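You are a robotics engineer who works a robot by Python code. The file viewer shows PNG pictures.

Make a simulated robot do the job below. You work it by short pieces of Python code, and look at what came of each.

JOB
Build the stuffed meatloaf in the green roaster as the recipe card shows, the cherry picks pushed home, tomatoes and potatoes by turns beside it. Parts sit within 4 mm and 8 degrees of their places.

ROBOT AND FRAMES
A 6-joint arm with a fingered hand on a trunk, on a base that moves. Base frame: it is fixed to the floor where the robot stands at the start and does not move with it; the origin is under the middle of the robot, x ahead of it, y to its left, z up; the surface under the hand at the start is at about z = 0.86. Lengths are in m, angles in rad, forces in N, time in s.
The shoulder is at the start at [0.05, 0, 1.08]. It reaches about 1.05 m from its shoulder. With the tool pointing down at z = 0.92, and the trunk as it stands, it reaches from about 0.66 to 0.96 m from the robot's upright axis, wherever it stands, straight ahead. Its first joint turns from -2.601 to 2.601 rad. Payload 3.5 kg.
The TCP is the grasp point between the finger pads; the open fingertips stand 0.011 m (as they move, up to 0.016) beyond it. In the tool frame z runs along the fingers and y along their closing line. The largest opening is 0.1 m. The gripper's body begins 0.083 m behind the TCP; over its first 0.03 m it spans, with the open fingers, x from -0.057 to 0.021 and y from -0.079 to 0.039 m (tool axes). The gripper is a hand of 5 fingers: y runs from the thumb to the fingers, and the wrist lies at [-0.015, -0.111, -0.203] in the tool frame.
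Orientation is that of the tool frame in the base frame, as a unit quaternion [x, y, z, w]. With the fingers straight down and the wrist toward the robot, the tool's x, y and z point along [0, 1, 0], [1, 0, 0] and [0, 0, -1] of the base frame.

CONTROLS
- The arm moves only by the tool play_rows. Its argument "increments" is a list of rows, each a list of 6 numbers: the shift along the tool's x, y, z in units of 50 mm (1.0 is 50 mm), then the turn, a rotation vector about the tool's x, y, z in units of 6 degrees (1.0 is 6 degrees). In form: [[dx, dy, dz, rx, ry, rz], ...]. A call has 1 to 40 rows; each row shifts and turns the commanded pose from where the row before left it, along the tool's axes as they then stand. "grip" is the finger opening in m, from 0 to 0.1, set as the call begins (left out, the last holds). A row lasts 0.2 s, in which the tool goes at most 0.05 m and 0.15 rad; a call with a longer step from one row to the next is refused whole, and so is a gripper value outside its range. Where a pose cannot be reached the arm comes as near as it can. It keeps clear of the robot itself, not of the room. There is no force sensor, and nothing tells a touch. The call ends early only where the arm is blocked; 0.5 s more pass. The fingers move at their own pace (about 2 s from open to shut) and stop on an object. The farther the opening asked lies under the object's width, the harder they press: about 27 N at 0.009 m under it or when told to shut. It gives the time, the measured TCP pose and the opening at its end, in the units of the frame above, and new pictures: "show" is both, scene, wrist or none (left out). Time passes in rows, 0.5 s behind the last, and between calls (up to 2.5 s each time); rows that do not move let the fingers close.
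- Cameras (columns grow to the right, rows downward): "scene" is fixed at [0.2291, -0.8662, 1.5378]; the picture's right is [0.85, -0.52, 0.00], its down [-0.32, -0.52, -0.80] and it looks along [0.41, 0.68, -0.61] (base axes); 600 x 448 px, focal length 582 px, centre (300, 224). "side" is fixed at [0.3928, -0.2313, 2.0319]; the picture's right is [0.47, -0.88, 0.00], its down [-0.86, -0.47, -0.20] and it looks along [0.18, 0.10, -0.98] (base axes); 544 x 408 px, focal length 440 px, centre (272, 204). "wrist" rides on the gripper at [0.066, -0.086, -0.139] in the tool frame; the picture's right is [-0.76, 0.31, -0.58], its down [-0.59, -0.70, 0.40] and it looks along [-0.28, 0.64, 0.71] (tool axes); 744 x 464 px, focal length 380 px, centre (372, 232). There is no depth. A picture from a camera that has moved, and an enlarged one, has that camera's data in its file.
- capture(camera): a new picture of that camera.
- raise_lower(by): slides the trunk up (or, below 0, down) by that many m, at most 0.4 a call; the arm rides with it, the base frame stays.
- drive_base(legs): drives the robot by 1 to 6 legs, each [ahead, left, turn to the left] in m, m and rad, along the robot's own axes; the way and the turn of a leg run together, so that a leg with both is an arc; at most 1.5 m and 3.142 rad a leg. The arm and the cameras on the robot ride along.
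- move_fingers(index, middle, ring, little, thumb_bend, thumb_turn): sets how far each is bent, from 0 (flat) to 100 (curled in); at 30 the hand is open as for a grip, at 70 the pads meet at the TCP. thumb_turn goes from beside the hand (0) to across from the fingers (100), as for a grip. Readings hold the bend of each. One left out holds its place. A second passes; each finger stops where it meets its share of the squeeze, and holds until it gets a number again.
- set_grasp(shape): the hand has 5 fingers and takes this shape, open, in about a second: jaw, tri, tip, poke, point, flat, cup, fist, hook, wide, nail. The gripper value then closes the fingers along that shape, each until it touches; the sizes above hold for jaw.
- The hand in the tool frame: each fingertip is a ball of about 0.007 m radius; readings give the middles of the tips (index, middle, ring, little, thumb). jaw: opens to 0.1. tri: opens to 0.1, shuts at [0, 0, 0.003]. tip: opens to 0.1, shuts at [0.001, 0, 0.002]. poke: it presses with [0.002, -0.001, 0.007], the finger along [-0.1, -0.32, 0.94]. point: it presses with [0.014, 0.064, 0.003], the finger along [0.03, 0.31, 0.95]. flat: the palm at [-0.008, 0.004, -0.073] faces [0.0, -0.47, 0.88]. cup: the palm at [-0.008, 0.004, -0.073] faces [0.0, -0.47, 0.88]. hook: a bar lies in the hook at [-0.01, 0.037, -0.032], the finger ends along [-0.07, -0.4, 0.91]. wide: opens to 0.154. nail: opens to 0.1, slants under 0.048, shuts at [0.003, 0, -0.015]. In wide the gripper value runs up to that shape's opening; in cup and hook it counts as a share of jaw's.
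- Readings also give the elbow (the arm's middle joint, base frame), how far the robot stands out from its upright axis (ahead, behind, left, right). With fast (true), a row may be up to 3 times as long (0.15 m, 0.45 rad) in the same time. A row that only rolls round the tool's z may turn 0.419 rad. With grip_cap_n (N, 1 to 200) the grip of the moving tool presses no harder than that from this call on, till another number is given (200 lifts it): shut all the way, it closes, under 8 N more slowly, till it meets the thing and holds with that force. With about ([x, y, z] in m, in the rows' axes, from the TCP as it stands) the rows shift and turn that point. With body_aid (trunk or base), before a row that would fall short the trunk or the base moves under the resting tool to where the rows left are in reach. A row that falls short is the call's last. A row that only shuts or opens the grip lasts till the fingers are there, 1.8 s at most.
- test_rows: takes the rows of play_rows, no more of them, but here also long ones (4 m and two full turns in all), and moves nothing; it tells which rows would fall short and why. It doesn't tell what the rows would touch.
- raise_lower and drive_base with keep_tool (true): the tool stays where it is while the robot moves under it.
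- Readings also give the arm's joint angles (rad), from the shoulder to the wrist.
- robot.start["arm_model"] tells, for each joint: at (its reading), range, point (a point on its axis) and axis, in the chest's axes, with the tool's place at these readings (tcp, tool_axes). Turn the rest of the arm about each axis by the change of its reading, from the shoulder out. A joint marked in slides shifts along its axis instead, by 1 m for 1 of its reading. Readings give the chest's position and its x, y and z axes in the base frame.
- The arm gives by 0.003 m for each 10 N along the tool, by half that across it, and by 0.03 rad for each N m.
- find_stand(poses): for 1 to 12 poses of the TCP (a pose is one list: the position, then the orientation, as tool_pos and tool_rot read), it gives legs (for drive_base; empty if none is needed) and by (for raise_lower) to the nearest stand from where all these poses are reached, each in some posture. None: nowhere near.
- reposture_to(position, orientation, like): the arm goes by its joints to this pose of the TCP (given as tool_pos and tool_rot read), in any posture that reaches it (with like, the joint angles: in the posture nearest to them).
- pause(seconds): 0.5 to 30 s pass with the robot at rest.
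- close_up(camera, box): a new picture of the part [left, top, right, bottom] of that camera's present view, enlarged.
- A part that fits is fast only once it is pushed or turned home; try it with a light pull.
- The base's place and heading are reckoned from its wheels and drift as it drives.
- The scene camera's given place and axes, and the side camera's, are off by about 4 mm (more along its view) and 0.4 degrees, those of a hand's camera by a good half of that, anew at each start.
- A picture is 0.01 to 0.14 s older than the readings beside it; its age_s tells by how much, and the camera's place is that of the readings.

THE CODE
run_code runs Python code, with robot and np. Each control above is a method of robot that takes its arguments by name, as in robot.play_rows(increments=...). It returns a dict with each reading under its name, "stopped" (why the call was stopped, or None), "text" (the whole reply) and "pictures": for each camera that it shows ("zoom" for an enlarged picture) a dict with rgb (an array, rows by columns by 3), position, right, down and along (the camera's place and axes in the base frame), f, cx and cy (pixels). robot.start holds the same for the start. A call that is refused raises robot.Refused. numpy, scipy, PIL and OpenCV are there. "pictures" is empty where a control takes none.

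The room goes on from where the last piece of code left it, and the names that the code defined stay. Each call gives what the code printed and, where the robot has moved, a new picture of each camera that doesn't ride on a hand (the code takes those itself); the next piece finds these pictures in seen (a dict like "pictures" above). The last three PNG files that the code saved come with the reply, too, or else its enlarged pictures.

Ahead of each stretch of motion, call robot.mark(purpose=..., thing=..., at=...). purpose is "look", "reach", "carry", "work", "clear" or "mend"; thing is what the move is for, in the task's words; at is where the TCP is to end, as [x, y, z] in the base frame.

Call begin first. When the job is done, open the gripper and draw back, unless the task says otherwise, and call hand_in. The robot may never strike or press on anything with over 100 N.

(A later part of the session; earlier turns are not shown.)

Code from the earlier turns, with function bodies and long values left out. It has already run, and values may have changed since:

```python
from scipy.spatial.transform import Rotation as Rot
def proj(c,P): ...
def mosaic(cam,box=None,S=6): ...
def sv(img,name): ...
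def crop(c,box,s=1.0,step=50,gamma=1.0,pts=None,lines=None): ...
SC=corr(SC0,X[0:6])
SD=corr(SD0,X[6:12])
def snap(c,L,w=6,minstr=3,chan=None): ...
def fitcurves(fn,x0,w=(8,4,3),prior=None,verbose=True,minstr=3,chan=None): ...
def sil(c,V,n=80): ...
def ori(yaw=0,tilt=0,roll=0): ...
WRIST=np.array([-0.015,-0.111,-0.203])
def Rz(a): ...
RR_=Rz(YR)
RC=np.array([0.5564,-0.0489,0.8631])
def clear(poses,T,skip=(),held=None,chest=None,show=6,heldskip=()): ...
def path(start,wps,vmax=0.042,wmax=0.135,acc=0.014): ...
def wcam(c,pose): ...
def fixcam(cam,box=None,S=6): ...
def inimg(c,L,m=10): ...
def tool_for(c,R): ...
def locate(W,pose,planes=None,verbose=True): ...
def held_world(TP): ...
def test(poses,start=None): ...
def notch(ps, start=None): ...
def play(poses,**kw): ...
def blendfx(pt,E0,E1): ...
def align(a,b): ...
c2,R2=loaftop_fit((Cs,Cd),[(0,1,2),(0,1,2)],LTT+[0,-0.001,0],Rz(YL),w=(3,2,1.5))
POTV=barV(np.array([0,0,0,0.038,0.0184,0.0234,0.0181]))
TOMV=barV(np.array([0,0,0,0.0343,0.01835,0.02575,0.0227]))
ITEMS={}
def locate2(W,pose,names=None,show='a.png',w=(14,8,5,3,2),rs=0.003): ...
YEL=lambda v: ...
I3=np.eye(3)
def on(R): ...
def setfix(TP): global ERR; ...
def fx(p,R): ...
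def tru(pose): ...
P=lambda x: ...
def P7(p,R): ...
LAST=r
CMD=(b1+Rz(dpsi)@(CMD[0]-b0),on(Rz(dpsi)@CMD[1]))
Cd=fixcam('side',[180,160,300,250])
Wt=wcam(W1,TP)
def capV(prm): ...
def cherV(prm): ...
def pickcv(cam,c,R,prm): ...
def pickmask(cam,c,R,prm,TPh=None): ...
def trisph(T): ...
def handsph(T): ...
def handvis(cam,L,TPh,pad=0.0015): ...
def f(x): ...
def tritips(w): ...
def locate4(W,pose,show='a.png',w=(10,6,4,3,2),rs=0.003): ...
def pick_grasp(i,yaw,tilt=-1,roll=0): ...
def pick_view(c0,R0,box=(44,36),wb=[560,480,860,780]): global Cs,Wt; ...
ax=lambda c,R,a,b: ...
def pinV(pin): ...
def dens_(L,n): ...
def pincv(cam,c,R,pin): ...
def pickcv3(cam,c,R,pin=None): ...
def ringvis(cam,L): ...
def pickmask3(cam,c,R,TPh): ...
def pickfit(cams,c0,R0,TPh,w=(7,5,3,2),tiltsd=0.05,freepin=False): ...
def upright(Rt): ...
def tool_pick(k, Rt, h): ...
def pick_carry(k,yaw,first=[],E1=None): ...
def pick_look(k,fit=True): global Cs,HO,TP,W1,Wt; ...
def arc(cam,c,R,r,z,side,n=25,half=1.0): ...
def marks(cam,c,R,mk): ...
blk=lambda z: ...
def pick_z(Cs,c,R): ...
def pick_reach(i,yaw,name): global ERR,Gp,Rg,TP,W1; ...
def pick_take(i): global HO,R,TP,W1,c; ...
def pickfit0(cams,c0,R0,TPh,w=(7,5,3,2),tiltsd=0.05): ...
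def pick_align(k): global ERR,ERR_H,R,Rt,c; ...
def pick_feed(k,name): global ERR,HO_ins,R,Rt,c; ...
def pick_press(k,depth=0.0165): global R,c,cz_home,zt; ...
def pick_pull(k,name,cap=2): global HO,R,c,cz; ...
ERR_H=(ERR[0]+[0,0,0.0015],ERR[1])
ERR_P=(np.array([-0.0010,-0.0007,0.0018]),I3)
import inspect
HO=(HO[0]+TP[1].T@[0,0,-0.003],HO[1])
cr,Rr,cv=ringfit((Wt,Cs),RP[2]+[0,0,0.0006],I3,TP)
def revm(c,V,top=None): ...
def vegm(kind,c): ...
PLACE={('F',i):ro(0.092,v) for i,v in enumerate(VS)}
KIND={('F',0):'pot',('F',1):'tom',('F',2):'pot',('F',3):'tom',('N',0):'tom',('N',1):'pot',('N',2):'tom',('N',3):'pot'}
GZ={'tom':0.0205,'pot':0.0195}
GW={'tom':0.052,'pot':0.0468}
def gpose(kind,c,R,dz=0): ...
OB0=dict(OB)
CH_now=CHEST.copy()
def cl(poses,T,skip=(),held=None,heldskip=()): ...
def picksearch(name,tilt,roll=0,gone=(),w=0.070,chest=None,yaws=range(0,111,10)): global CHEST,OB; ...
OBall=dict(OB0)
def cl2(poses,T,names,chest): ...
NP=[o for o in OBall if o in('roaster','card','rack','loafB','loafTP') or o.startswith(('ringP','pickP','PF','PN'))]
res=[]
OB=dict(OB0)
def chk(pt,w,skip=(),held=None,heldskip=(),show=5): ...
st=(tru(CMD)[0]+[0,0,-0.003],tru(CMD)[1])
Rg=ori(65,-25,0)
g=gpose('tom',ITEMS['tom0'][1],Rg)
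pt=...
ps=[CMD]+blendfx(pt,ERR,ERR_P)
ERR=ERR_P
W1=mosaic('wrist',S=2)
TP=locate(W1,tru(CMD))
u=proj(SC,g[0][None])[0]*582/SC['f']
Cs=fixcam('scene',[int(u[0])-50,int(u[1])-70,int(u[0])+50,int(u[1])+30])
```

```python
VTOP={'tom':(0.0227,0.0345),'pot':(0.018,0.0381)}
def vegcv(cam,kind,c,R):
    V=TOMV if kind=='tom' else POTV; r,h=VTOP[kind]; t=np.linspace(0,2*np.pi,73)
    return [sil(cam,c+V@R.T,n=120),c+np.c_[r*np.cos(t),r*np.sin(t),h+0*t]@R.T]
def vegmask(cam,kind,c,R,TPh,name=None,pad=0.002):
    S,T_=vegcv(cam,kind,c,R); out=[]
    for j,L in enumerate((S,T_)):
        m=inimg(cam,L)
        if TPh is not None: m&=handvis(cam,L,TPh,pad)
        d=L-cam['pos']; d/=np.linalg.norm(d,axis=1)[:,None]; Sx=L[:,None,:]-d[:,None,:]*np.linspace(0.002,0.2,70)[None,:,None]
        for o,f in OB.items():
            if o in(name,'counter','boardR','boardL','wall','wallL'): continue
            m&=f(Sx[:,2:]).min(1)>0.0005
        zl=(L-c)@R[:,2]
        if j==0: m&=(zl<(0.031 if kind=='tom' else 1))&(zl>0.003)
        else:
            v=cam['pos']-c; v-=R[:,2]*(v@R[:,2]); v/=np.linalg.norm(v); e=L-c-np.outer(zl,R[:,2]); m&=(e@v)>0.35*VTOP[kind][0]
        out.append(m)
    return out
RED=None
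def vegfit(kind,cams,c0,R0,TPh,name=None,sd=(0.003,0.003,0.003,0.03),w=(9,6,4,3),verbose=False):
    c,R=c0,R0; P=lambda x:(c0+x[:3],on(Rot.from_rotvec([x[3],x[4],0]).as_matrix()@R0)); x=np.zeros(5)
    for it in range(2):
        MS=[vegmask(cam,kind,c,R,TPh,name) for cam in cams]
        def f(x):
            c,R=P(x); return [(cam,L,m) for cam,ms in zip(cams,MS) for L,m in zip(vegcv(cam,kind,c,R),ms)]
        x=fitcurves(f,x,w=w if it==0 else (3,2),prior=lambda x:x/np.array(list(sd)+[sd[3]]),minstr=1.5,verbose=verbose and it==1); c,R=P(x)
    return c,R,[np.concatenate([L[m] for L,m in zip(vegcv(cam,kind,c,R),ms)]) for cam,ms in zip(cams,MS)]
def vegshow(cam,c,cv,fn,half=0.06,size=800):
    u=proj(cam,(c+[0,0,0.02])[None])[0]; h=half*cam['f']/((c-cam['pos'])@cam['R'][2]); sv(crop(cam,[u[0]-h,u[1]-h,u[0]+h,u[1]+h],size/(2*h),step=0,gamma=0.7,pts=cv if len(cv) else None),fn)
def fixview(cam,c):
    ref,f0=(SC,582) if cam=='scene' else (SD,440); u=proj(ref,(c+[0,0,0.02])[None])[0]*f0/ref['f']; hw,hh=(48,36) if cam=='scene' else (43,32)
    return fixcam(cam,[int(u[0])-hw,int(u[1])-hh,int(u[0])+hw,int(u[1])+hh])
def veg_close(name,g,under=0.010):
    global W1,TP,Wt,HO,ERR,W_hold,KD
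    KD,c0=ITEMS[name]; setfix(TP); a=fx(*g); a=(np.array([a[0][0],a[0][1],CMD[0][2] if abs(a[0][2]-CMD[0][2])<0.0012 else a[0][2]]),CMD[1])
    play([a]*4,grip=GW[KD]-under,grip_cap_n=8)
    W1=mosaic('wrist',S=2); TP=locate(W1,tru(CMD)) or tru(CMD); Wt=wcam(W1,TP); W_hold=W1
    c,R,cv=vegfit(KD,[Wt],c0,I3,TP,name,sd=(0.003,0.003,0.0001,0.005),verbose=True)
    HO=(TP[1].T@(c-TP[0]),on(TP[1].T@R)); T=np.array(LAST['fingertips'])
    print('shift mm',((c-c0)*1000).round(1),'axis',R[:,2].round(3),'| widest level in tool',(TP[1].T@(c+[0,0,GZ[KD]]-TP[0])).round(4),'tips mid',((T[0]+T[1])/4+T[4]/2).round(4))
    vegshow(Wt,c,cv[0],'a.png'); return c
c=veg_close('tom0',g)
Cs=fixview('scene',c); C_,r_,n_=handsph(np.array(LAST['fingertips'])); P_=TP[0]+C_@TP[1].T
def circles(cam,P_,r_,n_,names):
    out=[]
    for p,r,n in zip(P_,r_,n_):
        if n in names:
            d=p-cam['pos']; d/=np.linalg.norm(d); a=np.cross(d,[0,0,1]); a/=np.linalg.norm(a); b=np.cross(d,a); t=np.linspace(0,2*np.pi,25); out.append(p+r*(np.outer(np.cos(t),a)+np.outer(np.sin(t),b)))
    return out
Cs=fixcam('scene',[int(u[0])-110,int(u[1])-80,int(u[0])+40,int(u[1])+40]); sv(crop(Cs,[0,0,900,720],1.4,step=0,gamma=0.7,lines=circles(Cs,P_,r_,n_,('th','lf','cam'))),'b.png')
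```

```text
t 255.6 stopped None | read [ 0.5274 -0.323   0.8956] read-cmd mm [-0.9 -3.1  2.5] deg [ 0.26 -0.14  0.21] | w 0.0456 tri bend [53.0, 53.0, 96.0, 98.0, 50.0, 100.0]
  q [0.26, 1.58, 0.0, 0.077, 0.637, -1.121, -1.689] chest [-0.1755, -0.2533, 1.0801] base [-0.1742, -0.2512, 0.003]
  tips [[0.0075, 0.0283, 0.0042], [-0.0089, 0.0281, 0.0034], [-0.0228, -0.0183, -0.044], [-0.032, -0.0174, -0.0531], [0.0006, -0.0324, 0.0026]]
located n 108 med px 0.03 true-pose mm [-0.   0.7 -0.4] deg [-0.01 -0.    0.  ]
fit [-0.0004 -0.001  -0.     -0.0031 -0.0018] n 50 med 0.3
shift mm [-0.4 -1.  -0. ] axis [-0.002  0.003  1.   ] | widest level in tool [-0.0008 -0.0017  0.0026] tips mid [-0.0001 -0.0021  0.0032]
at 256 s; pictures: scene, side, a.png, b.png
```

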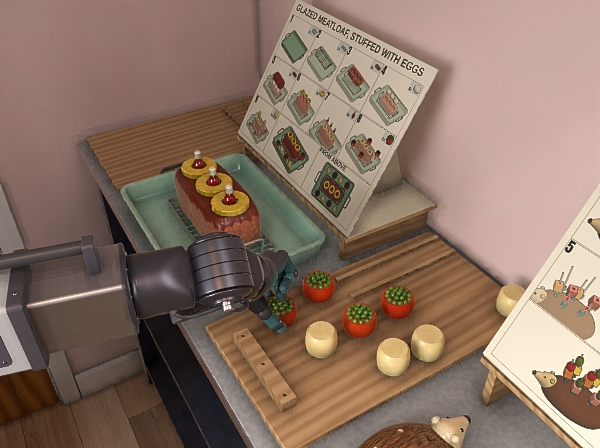

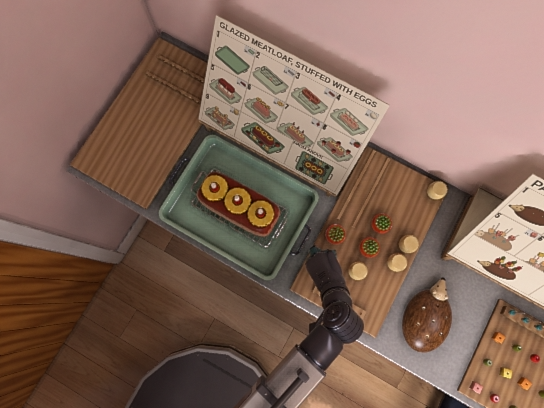

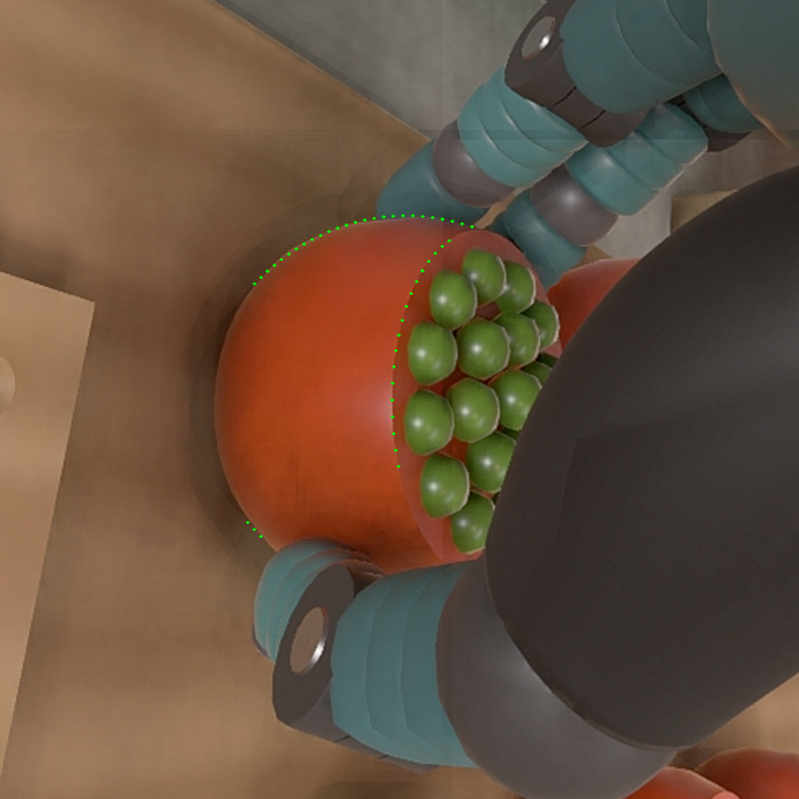

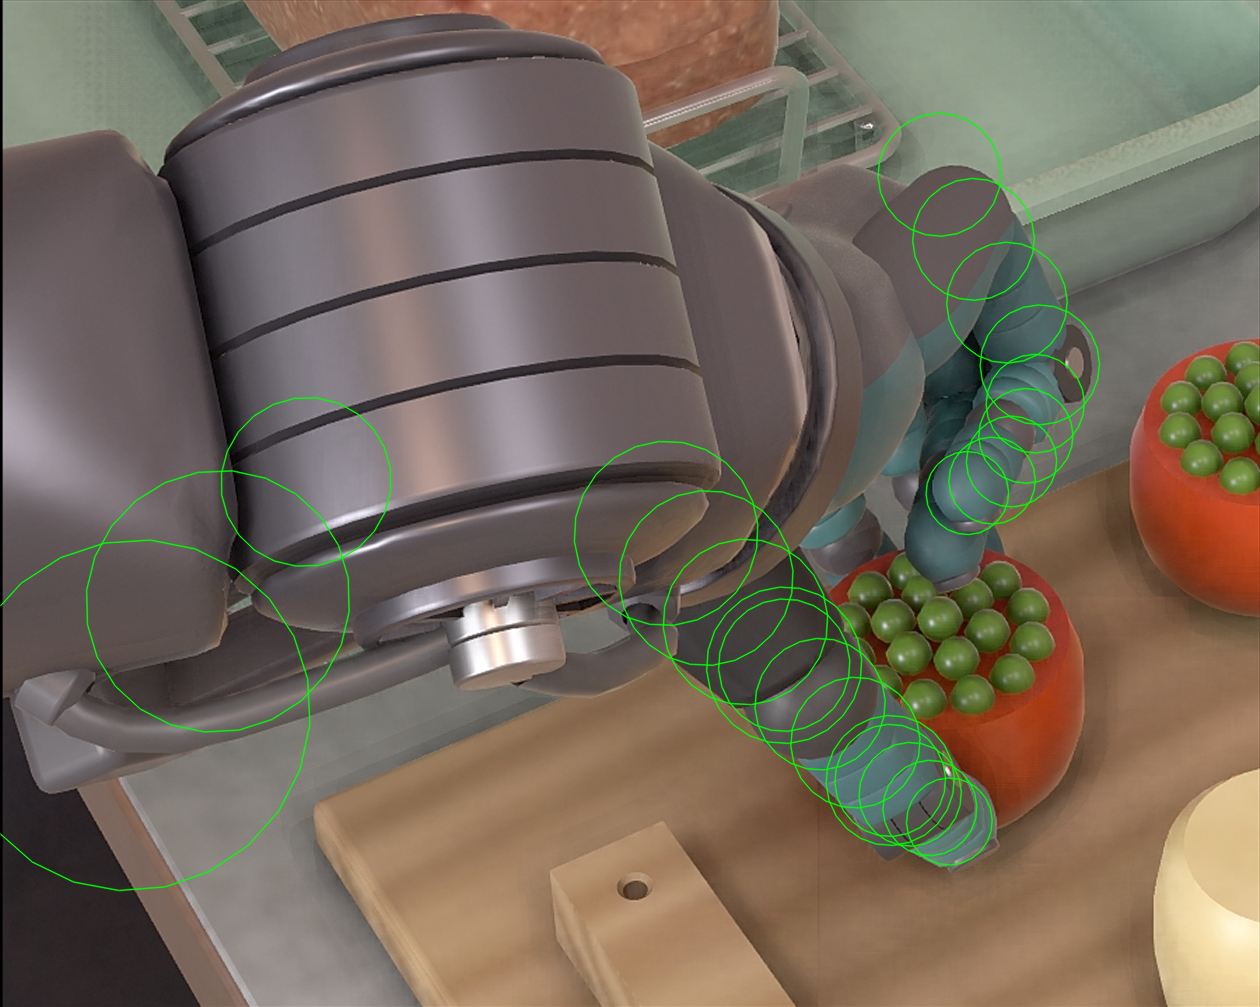

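```python
ERR_R=(np.array([0.0008,-0.0012,0.0022]),I3.copy())
def yawof(R): y=R[:,1]; return np.degrees(np.arctan2(y[1],y[0]))
def veg_plan(name,key,yaw,hover=0.007,zc=0.925,via=None,mid=()):
    global pt,ps,DY
    c,R=held_world(TP); DY=yaw-yawof(TP[1]); Rv=lambda s:Rz(np.radians(DY*s))@R
    tgt=PLACE[key]; T_=lambda p,s:tool_for(p,Rv(s))
    W=[(*T_([c[0],c[1],zc],0.0),0.03,0.028)]+[(*T_(p,s),b) for p,s,b in mid]+[(*T_([tgt[0],tgt[1],zc],1),0.03),(*T_(tgt+[0,0,hover],1),0,0.02)]
    pt=path(TP,W,acc=0.011); V=(TOMV if KD=='tom' else POTV)[::7]; held=HO[0]+V@HO[1].T
    w=LAST['fingertips']; chk(pt,(w[0][1]-w[4][1])-0.0145,skip=(name,'boardR','counter'),held=held,show=8)
    E0=(TP[0]-CMD[0],on(TP[1]@CMD[1].T)); ps=blendfx(pt,E0,ERR_R); print(notch(ps),test(ps))
veg_plan('tom0',('N',0),85,zc=0.925,mid=[((0.47,-0.19,0.925),0.6,0.08)])
for p,R in pt: print((p+R@HO[0]).round(3),end=' ')
```

```text
rows 17 | H:roaster 6.9 (held@31); H:rack 9.2 (held@31); H:loafTP 9.5 (held@13); loafTP 11.0 (mf@12); roaster 11.8 (ff@31); H:loafB 17.7 (held@29); H:rhandles 24.2 (held@8); rack 27.7 (mf@31)
(np.float64(0.439), 11) ([], 'every row is in reach')
[ 0.529 -0.324  0.878] [ 0.529 -0.324  0.895] [ 0.527 -0.318  0.917] [ 0.518 -0.298  0.925] [ 0.507 -0.273  0.925] [ 0.492 -0.237  0.925] [ 0.48  -0.197  0.925] [ 0.472 -0.155  0.925] [ 0.469 -0.113  0.925] [ 0.469 -0.071  0.925] [ 0.468 -0.029  0.925] [0.468 0.01  0.925] [0.467 0.038 0.925] [0.467 0.058 0.915] [0.467 0.064 0.894] [0.467 0.064 0.877] [0.467 0.064 0.87 ]
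at 256 s; pictures: scene, side
```

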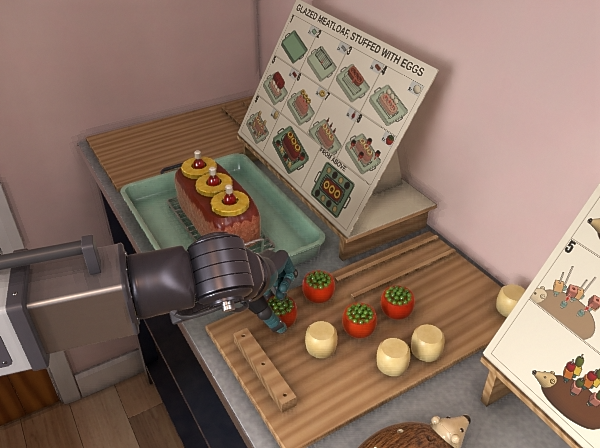

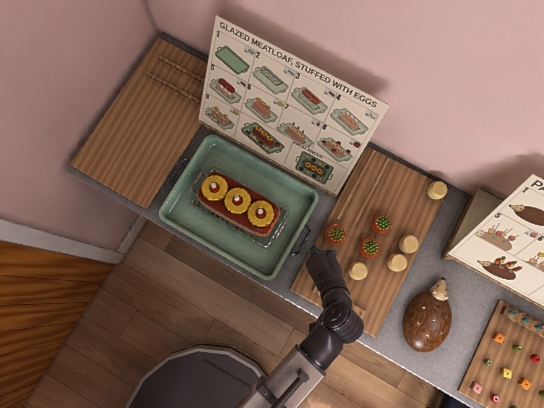

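```python
veg_plan('tom0',('N',0),85,zc=0.927,mid=[((0.456,-0.2,0.927),0.8,0.08),((0.456,0.0,0.927),1.0,0.05)])
def veg_look(key,name=None,fix=True):
    global W1,TP,Wt,HO,c,R,Cd
    W1=mosaic('wrist',S=2); TP=locate(W1,tru(CMD)) or tru(CMD); Wt=wcam(W1,TP); c0,R0=held_world(TP)
    Cd=fixview('side',c0); Cs=fixview('scene',c0)
    c,R,cv=vegfit(KD,[Wt],c0,R0,TP,name,sd=(0.001,0.001,0.001,0.03),verbose=True)
    print('slip mm',((c-c0)*1000).round(1),'axis',R[:,2].round(3),'| off place mm',((c-PLACE[key])*1000).round(1))
    HO=(TP[1].T@(c-TP[0]),on(TP[1].T@R)); vegshow(Wt,c,cv[0],'a.png',half=0.075)
    vegshow(Cd,c,np.concatenate(vegcv(Cd,KD,c,R))[::2],'b.png',half=0.07,size=600); vegshow(Cs,c,np.concatenate(vegcv(Cs,KD,c,R))[::2],'c.png',half=0.06,size=600)
def veg_carry(name,key,label):
    global ERR
    robot.mark(purpose='carry',thing=label,at=[float(v) for v in pt[-1][0]-[0,0,0.007]])
    play(ps); ERR=ERR_R; ITEMS.pop(name,None); OB.pop(name,None); veg_look(key)
veg_carry('tom0',('N',0),'first tomato: to the left end of the near row')
```

```text
rows 18 | H:roaster 6.9 (held@33); H:rack 9.2 (held@33); roaster 11.8 (ff@33); H:loafB 17.7 (held@31); H:loafTP 17.9 (held@29); loafTP 20.6 (lf@33); rack 27.7 (mf@33); H:rhandles 29.0 (held@9)
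(np.float64(0.433), 9) ([], 'every row is in reach')
t 259.7 stopped None | read [0.4631 0.063  0.8952] read-cmd mm [-1.3 -4.1  4.8] deg [ 0.25 -0.02 -0.19] | w 0.041 tri bend [54.0, 54.0, 95.0, 97.0, 50.0, 100.0]
  q [-0.389, 1.578, 0.0, 0.068, 0.485, -0.958, -1.388] chest [-0.174, -0.2529, 1.0793] base [-0.1742, -0.2512, 0.003]
  tips [[0.0089, 0.0258, 0.0048], [-0.0082, 0.0268, 0.0037], [-0.0236, -0.0164, -0.0435], [-0.0329, -0.0151, -0.0511], [0.0001, -0.0348, 0.003]]
too few 0
fit [-0.0004 -0.0022 -0.0003  0.0128  0.0268] n 38 med 0.64
slip mm [-0.4 -2.2 -0.3] axis [ 0.024 -0.01   1.   ] | off place mm [-0.4 -2.2  6.7]
at 260 s; pictures: scene, side, a.png, b.png, c.png
```

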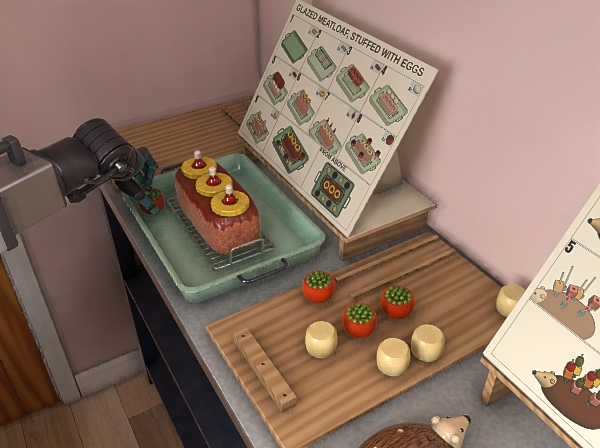

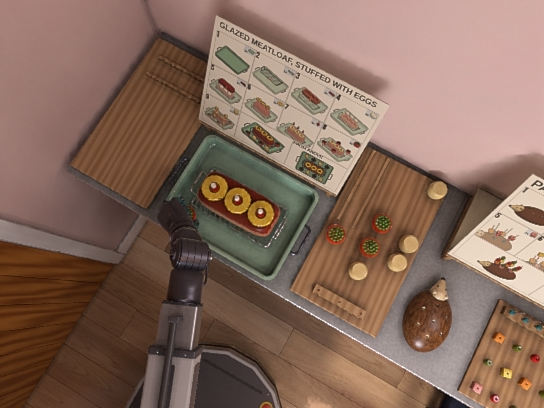

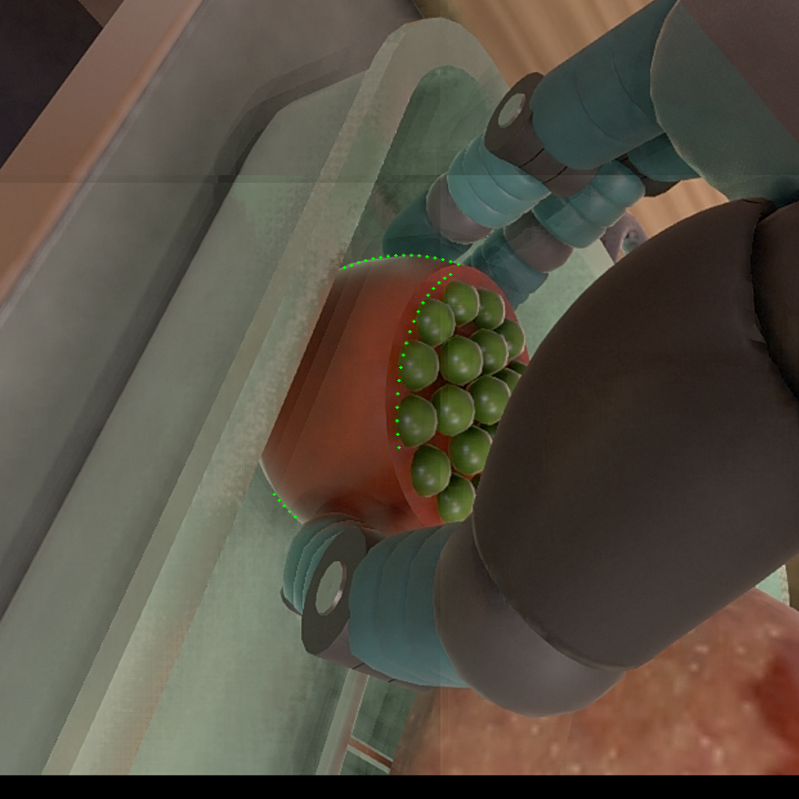

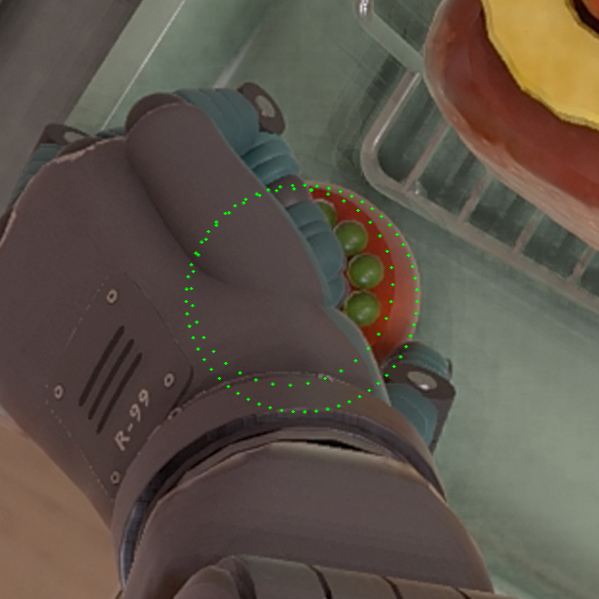

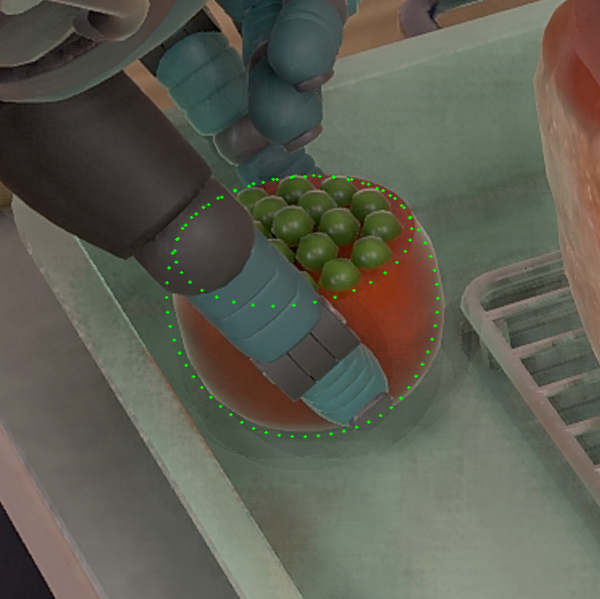

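```python
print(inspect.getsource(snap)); print(YEL)
def vegfit2(kind,cams,c0,R0,TPh,name=None,sd=(0.003,0.003,0.003,0.03),w=(8,5,3),verbose=True,rim=True):
    c,R=c0,R0; P=lambda x:(c0+x[:3],on(Rot.from_rotvec([x[3],x[4],0]).as_matrix()@R0)); x=np.zeros(5)
    ch=np.array([1,-1,0.]) if kind=='tom' else np.array([1,-0.6,-0.4])
    for it in range(2):
        MS=[vegmask(cam,kind,c,R,TPh,name) for cam in cams]
        def f(x,J):
            c,R=P(x); return [(cam,vegcv(cam,kind,c,R)[j],ms[j]) for cam,ms in zip(cams,MS) for j in J]
        pr=lambda x:x/np.array(list(sd)+[sd[3]])
        if it==0: x=fitcurves(lambda x:f(x,[0]),x,w=w,prior=pr,minstr=1.5,verbose=False,chan=ch)
        else: x=fitcurves(lambda x:f(x,[0,1] if rim else [0]),x,w=(2.5,2),prior=pr,minstr=1.2,verbose=verbose)
        c,R=P(x)
    return c,R,[np.concatenate([L[m] for L,m in zip(vegcv(cam,kind,c,R),ms)]) for cam,ms in zip(cams,MS)]
Cs=fixview('scene',c); Cd=fixview('side',c)
for rim in(False,True):
    c2,R2,cv=vegfit2('tom',[Cs,Cd],c,I3,TP,sd=(0.003,0.003,0.0015,0.03),rim=rim)
    print('off place',((c2-PLACE[('N',0)])*1000).round(1),R2[:,2].round(3))
vegshow(Cs,c2,cv[0],'a.png',half=0.04); vegshow(Cd,c2,cv[1],'b.png',half=0.04,size=600)
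sv(crop(Wt,[0,0,1488,928],0.8,step=0,gamma=0.7),'c.png')
```

```text
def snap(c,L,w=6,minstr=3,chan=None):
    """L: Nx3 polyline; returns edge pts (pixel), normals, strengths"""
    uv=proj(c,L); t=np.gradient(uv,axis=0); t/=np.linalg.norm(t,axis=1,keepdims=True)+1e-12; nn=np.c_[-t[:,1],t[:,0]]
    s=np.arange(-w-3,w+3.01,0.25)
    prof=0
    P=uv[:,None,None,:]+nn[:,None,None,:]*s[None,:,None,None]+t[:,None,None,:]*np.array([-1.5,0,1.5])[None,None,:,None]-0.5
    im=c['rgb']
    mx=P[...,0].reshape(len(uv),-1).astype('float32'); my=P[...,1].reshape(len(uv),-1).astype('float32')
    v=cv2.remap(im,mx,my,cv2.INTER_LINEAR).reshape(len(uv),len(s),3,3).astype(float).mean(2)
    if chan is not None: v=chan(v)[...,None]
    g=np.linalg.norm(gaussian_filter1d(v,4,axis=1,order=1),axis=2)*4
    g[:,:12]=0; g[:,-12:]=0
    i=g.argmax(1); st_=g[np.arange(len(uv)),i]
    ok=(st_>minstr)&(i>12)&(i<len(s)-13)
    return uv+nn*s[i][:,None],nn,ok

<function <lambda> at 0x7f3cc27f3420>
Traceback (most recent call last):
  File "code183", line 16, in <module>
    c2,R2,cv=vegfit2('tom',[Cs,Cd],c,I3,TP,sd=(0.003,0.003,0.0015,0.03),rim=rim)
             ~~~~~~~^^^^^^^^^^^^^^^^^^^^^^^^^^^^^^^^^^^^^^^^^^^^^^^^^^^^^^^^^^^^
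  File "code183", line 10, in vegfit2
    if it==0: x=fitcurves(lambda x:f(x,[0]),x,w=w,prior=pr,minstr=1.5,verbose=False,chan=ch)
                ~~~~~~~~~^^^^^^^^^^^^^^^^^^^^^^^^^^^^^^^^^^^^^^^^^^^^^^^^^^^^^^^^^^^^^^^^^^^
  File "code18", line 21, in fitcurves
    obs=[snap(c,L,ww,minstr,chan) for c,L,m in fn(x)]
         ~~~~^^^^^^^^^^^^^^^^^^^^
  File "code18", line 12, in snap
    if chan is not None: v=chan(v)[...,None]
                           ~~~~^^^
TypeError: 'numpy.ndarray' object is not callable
at 260 s; pictures: 2209_zoom.png, 2211_zoom.png
```

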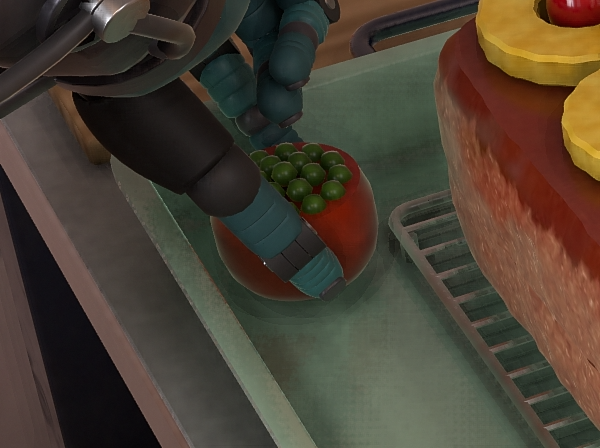

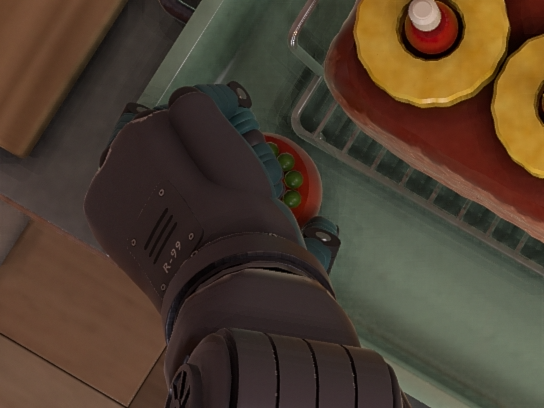

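```python
def vegfit2(kind,cams,c0,R0,TPh,name=None,sd=(0.003,0.003,0.003,0.03),w=(8,5,3),verbose=True,rim=True):
    c,R=c0,R0; P=lambda x:(c0+x[:3],on(Rot.from_rotvec([x[3],x[4],0]).as_matrix()@R0)); x=np.zeros(5)
    ch=(lambda v:v[...,0]-v[...,1]) if kind=='tom' else (lambda v:v[...,0]-0.5*v[...,1])
    for it in range(2):
        MS=[vegmask(cam,kind,c,R,TPh,name) for cam in cams]
        def f(x,J):
            c,R=P(x); return [(cam,vegcv(cam,kind,c,R)[j],ms[j]) for cam,ms in zip(cams,MS) for j in J]
        pr=lambda x:x/np.array(list(sd)+[sd[3]])
        if it==0: x=fitcurves(lambda x:f(x,[0]),x,w=w,prior=pr,minstr=1.5,verbose=False,chan=ch)
        else: x=fitcurves(lambda x:f(x,[0,1] if rim else [0]),x,w=(2.5,2),prior=pr,minstr=1.2,verbose=verbose)
        c,R=P(x)
    return c,R,[np.concatenate([L[m] for L,m in zip(vegcv(cam,kind,c,R),ms)]) for cam,ms in zip(cams,MS)]
for rim in(False,True):
    c2,R2,cv=vegfit2('tom',[Cs,Cd],c,I3,TP,sd=(0.003,0.003,0.0015,0.03),rim=rim)
    print('off place',((c2-PLACE[('N',0)])*1000).round(1),R2[:,2].round(3))
vegshow(Cs,c2,cv[0],'a.png',half=0.04); vegshow(Cd,c2,cv[1],'b.png',half=0.04,size=600)
sv(crop(Wt,[0,0,1488,928],0.8,step=0,gamma=0.7),'c.png')
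```

```text
fit [ 0.0015 -0.0002 -0.0013  0.0013  0.0124] n 75 med 0.27
off place [ 1.1 -2.4  5.4] [ 0.012 -0.001  1.   ]
fit [ 0.002  -0.0003 -0.001   0.0041 -0.0178] n 96 med 0.29
off place [ 1.6 -2.5  5.7] [-0.018 -0.004  1.   ]
at 260 s; pictures: a.png, b.png, c.png
```

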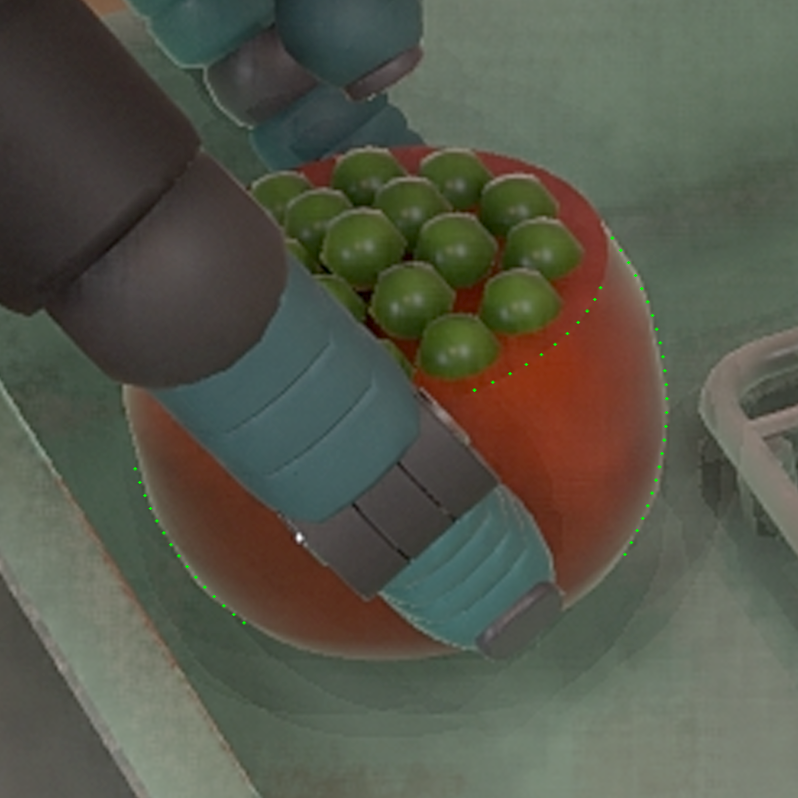

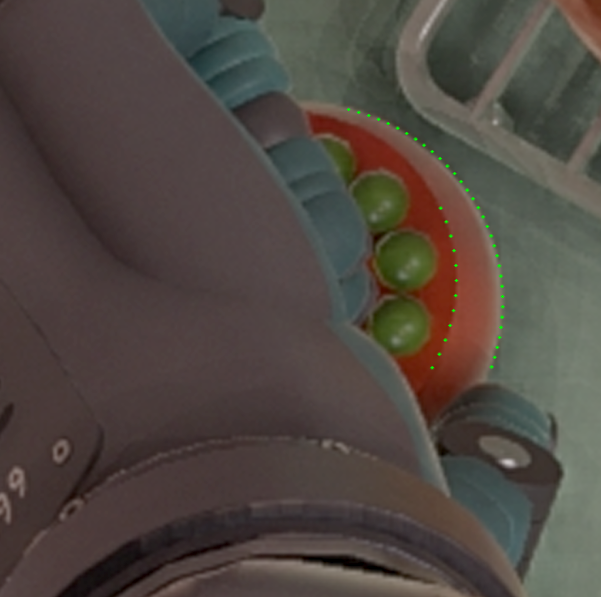

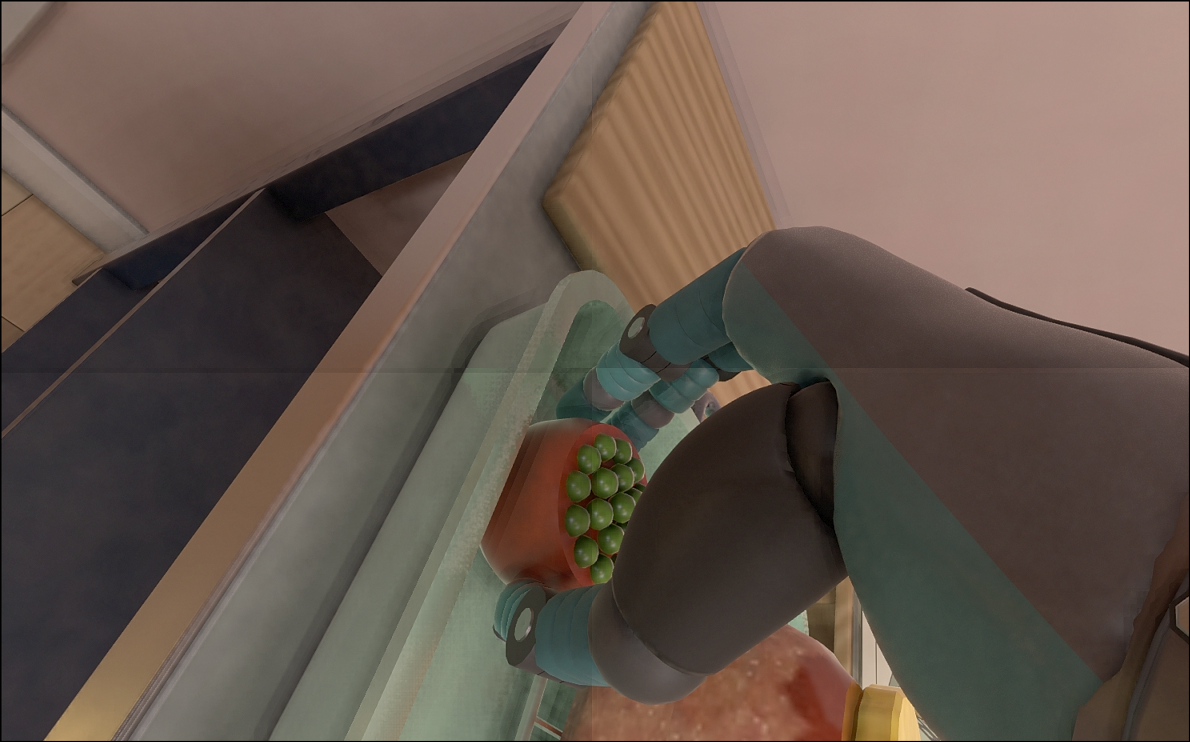

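```python
def veg_set(key,c,R,over=0.0008,level=True):
    d=PLACE[key]-c; p0,R0=CMD; dR=I3
    if level and np.hypot(R[0,2],R[1,2])>0.04:
        dR=align(R[:,2],np.array([0,0,1.])); d=d+(TP[0]-c)@(dR-I3).T
    rv=Rot.from_matrix(dR).as_rotvec(); n=3 if abs(d[2])<0.012 else 4
    S=[(0.8,0.35),(1,0.75),(1,1)] if n==3 else [(0.8,0.25),(1,0.6),(1,0.87),(1,1)]
    play([(p0+[d[0]*a,d[1]*a,(d[2]-over)*b],on(Rot.from_rotvec(rv*a).as_matrix()@R0)) for a,b in S])
def veg_fixlook(key,c0,sdz=0.0015,name=None,R0=I3):
    global Cs,Cd
    Cs=fixview('scene',c0); Cd=fixview('side',c0)
    c2,R2,cv=vegfit2(KD,[Cs,Cd],c0,R0,TP,name,sd=(0.003,0.003,sdz,0.03))
    print('fixed cams: off place',((c2-PLACE[key])*1000).round(1),R2[:,2].round(3),[len(x) for x in cv])
    vegshow(Cs,c2,cv[0],'b.png',half=0.06,size=700); vegshow(Cd,c2,cv[1],'c.png',half=0.06,size=600); return c2,R2
c=PLACE[('N',0)]+[0.0014,-0.0024,0.0056]
veg_set(('N',0),c,I3); TP=tru(CMD)
c,R=veg_fixlook(('N',0),PLACE[('N',0)])
```

```text
t 260.7 stopped None | read [0.4618 0.0655 0.888 ] read-cmd mm [-1.2 -4.   4. ] deg [ 0.25 -0.02 -0.19] | w 0.041 tri bend [54.0, 54.0, 95.0, 97.0, 50.0, 100.0]
  q [-0.396, 1.566, 0.0, 0.068, 0.483, -0.944, -1.388] chest [-0.1741, -0.253, 1.0793] base [-0.1742, -0.2512, 0.003]
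  tips [[0.0089, 0.0258, 0.0048], [-0.0082, 0.0268, 0.0037], [-0.0236, -0.0164, -0.0435], [-0.0332, -0.0171, -0.0487], [0.0001, -0.0348, 0.003]]
fit [-0.0001  0.0007 -0.0004  0.0006  0.0133] n 94 med 0.27
fixed cams: off place [-0.1  0.7 -0.4] [ 0.013 -0.001  1.   ] [50, 46]
at 261 s; pictures: scene, side, b.png, c.png
```

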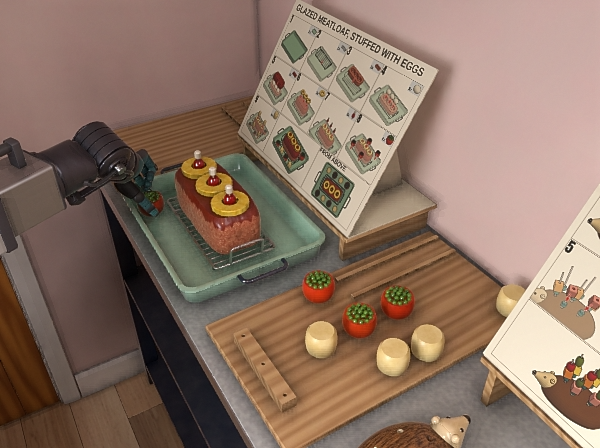

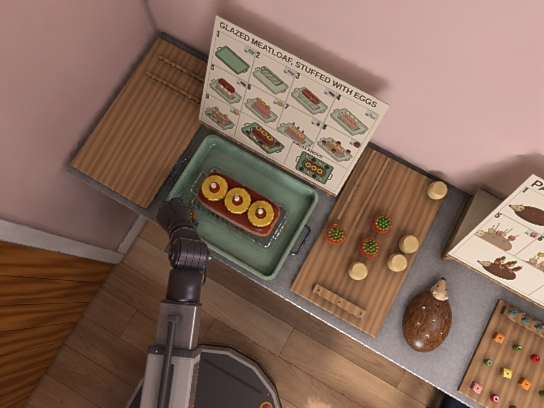

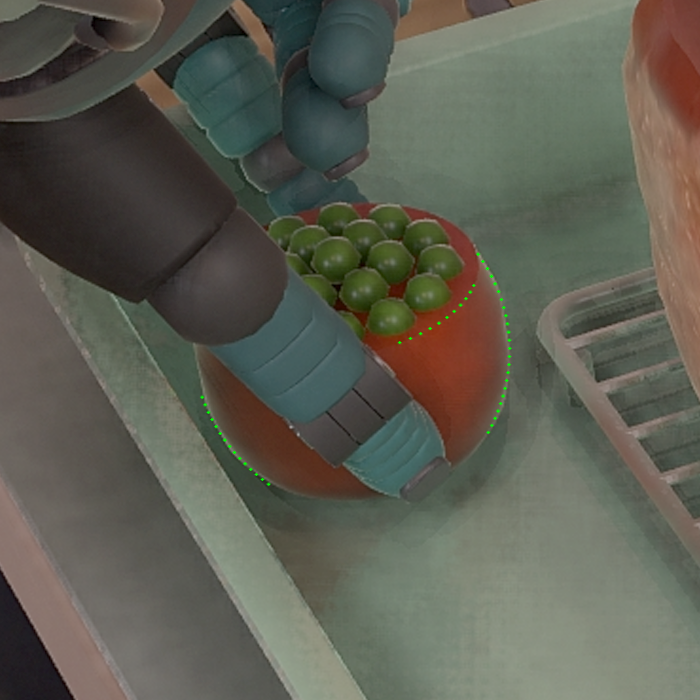

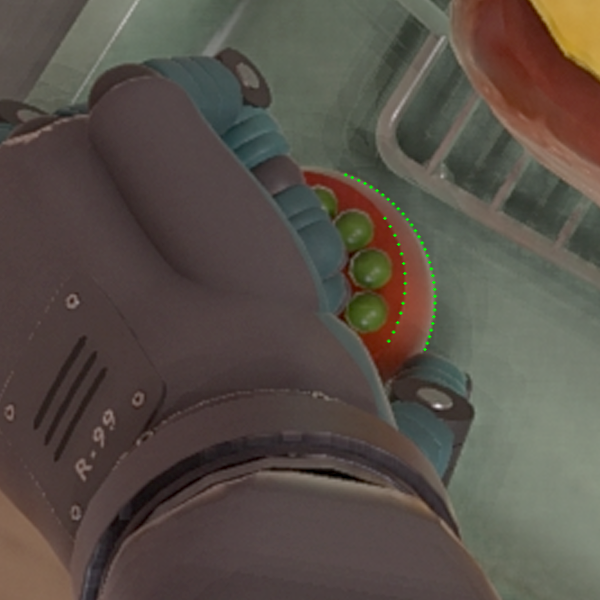

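```python
ERR_B=(np.array([0.0001,-0.002,0.001]),I3.copy())
DONE={}
def veg_next(key,c,name,Rg,w,mid=(),zc=0.945,wait=2,ERRn=None,yoff=-0.0012):
    global pt,ps,g,ERR,wopen,ERRnext
    OB['P%s%d'%key]=vegm(KIND[key],[c[0],c[1],RC[2]]); DONE[key]=c
    T=np.array(LAST['fingertips']); ym=(T[0,1]+T[1,1])/4+T[4,1]/2+0.0005
    p0,R0=TP; p1=p0+R0[:,1]*ym; wopen=w; ERRnext=ERRn or ERR_B
    k,c1=ITEMS[name]; g=gpose(k,c1,Rg); g=(g[0]-Rg[:,1]*yoff,Rg)
    W=[(np.array([p1[0],p1[1],zc]),R0,0.025,0.028)]+list(mid)+[(np.array([g[0][0],g[0][1],max(zc,g[0][2]+0.05)]),Rg,0.028),(g[0],Rg,0,0.02)]
    pt=[(p0+(p1-p0)*(i+1)/wait,R0) for i in range(wait)]+path((p1,R0),W,acc=0.012)
    chk(pt[wait-1:],w,skip=('boardR','counter'),show=8)
    E0=(TP[0]-CMD[0],on(TP[1]@CMD[1].T)); ps=blendfx(pt,E0,ERRnext); print(notch(ps),test(ps))
def veg_reach(name,label,prev):
    global ERR,W1,TP,Wt
    robot.mark(purpose='reach',thing='let go of '+prev+' and reach for '+label,at=[float(v) for v in g[0]])
    play(ps,grip=wopen); ERR=ERRnext
    W1=mosaic('wrist',S=2); TP=locate(W1,tru(CMD)) or tru(CMD); Wt=wcam(W1,TP); k,c0=ITEMS[name]
    c,R,cv=vegfit2(k,[Wt],c0,I3,TP,name,sd=(0.003,0.003,0.0001,0.005),w=(12,7,4,3))
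    print('item shift mm',((c-c0)*1000).round(1),'| widest level in tool',(TP[1].T@(c+[0,0,GZ[k]]-TP[0])).round(4)); vegshow(Wt,c,cv[0],'a.png',half=0.08)
    return c
TP=(c-TP[1]@HO[0],TP[1]); print(TP[0]-CMD[0])
veg_next(('N',0),c,'tom1',ori(62,-25,0),0.066,mid=[(np.array([0.458,-0.2,0.955]),ori(75,-25,0),0.09)],zc=0.95)
for p,R in pt: print(p.round(3),end=' ')
```

```text
[ 0.00249755 -0.00071261  0.00154892]
rows 20 | roaster 4.6 (ff@0); tom1 6.3 (th@37); PN0 7.3 (th@0); loafTP 8.7 (mf@20); rhandles 20.4 (ff@37); rails 22.4 (mf@37); ringP2 27.4 (mf@20); rack 28.3 (th@0)
(np.float64(0.421), 11) ([], 'every row is in reach')
[0.465 0.067 0.886] [0.465 0.065 0.886] [0.465 0.065 0.892] [0.465 0.065 0.91 ] [0.465 0.064 0.933] [0.465 0.051 0.949] [0.464 0.029 0.951] [ 0.463 -0.004  0.951] [ 0.462 -0.044  0.952] [ 0.461 -0.084  0.953] [ 0.461 -0.125  0.954] [ 0.467 -0.164  0.954] [ 0.483 -0.201  0.954] [ 0.508 -0.232  0.953] [ 0.54  -0.257  0.952] [ 0.57  -0.278  0.951] [ 0.591 -0.293  0.95 ] [ 0.606 -0.304  0.939] [ 0.609 -0.306  0.918] [ 0.609 -0.306  0.901] [ 0.609 -0.306  0.895]
at 261 s; pictures: scene, side
```

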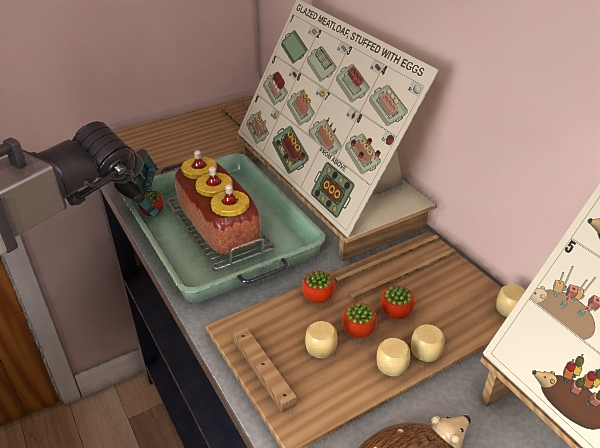

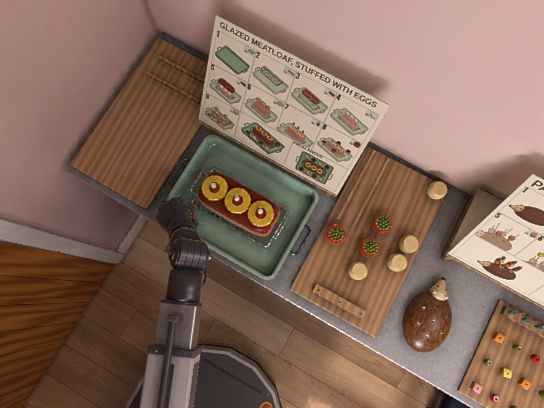

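```python
def veg_reach(name,label,prev,wait=2,wrel=None):
    global ERR,W1,TP,Wt
    robot.mark(purpose='clear',thing=prev+': let go',at=[float(v) for v in pt[wait-1][0]])
    play(ps[:wait],grip=wrel or wopen)
    robot.mark(purpose='reach',thing=label,at=[float(v) for v in g[0]])
    play(ps[wait:]); ERR=ERRnext
    return veg_see(name)
def veg_see(name):
    global W1,TP,Wt
    W1=mosaic('wrist',S=2); TP=locate(W1,tru(CMD)) or tru(CMD); Wt=wcam(W1,TP); k,c0=ITEMS[name]
    c,R,cv=vegfit2(k,[Wt],c0,I3,TP,name,sd=(0.003,0.003,0.0001,0.005),w=(12,7,4,3))
    print('item shift mm',((c-c0)*1000).round(1),'| widest level in tool',(TP[1].T@(c+[0,0,GZ[k]]-TP[0])).round(4)); vegshow(Wt,c,cv[0],'a.png',half=0.08)
    return c
veg_next(('N',0),c,'tom1',ori(62,-25,0),0.066,mid=[(np.array([0.452,-0.215,0.962]),ori(75,-25,0),0.07)],zc=0.955)
c=veg_reach('tom1','second tomato','first tomato')
def veg_check(key,show=True):
    k=KIND[key]; c0=np.r_[DONE[key][:2],RC[2]]; Cs=fixview('scene',c0); Cd=fixview('side',c0)
    c2,R2,cv=vegfit2(k,[Cs,Cd],c0,I3,TP,'P%s%d'%key,sd=(0.003,0.003,0.0005,0.03),verbose=False)
    print(key,k,'off place mm',(RR_.T@(c2-PLACE[key])*1000).round(1),'tilt deg',np.degrees(np.hypot(R2[0,2],R2[1,2])).round(1),[len(x) for x in cv])
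    if show: vegshow(Cs,c2,cv[0],'b.png',half=0.06,size=600); vegshow(Cd,c2,cv[1],'c.png',half=0.06,size=600)
    DONE[key]=c2; OB['P%s%d'%key]=vegm(k,[c2[0],c2[1],RC[2]])
veg_check(('N',0))
```

```text
rows 20 | roaster 4.7 (ff@0); tom1 6.3 (th@37); PN0 7.3 (th@0); loafTP 19.2 (lf@0); rhandles 20.4 (ff@37); rails 22.4 (mf@37); rack 28.4 (th@0); tom2 31.9 (th@37)
(np.float64(0.401), 11) ([], 'every row is in reach')
t 262.1 stopped None | read [0.4611 0.0635 0.8874] read-cmd mm [-1.5 -2.3  3.4] deg [ 0.25 -0.02 -0.19] | w 0.0657 tri bend [44.0, 44.0, 94.0, 96.0, 42.0, 99.0]
  q [-0.391, 1.566, 0.0, 0.066, 0.489, -0.946, -1.393] chest [-0.174, -0.2529, 1.0793] base [-0.1743, -0.2512, 0.003]
  tips [[0.0084, 0.0403, 0.0034], [-0.0089, 0.0406, 0.003], [-0.023, -0.0174, -0.0406], [-0.0327, -0.016, -0.0494], [-0.0003, -0.042, 0.004]]
t 266.4 stopped None | read [ 0.6067 -0.3097  0.8966] read-cmd mm [-2.4 -5.8  2.7] deg [ 0.23  0.19 -0.05] | w 0.0648 tri bend [45.0, 44.0, 94.0, 96.0, 43.0, 99.0]
  q [0.197, 1.581, 0.0, 0.147, 0.583, -1.059, -1.573] chest [-0.1746, -0.2535, 1.0794] base [-0.1742, -0.2512, 0.003]
  tips [[0.0087, 0.039, 0.0029], [-0.0076, 0.0395, 0.0037], [-0.023, -0.0174, -0.0406], [-0.0338, -0.0164, -0.0493], [0.001, -0.0412, 0.0032]]
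located n 79 med px 0.04 true-pose mm [-0.6 -2.1  0.5] deg [ 0.18  0.21 -0.17]
fit [-0.0007 -0.0005 -0.     -0.0041  0.0008] n 60 med 0.29
item shift mm [-0.7 -0.5 -0. ] | widest level in tool [0.001  0.0002 0.0037]
('N', 0) tom off place mm [-0.4  2.8  0.2] tilt deg 13.1 [83, 148]
at 266 s; pictures: scene, side, a.png, b.png, c.png
```

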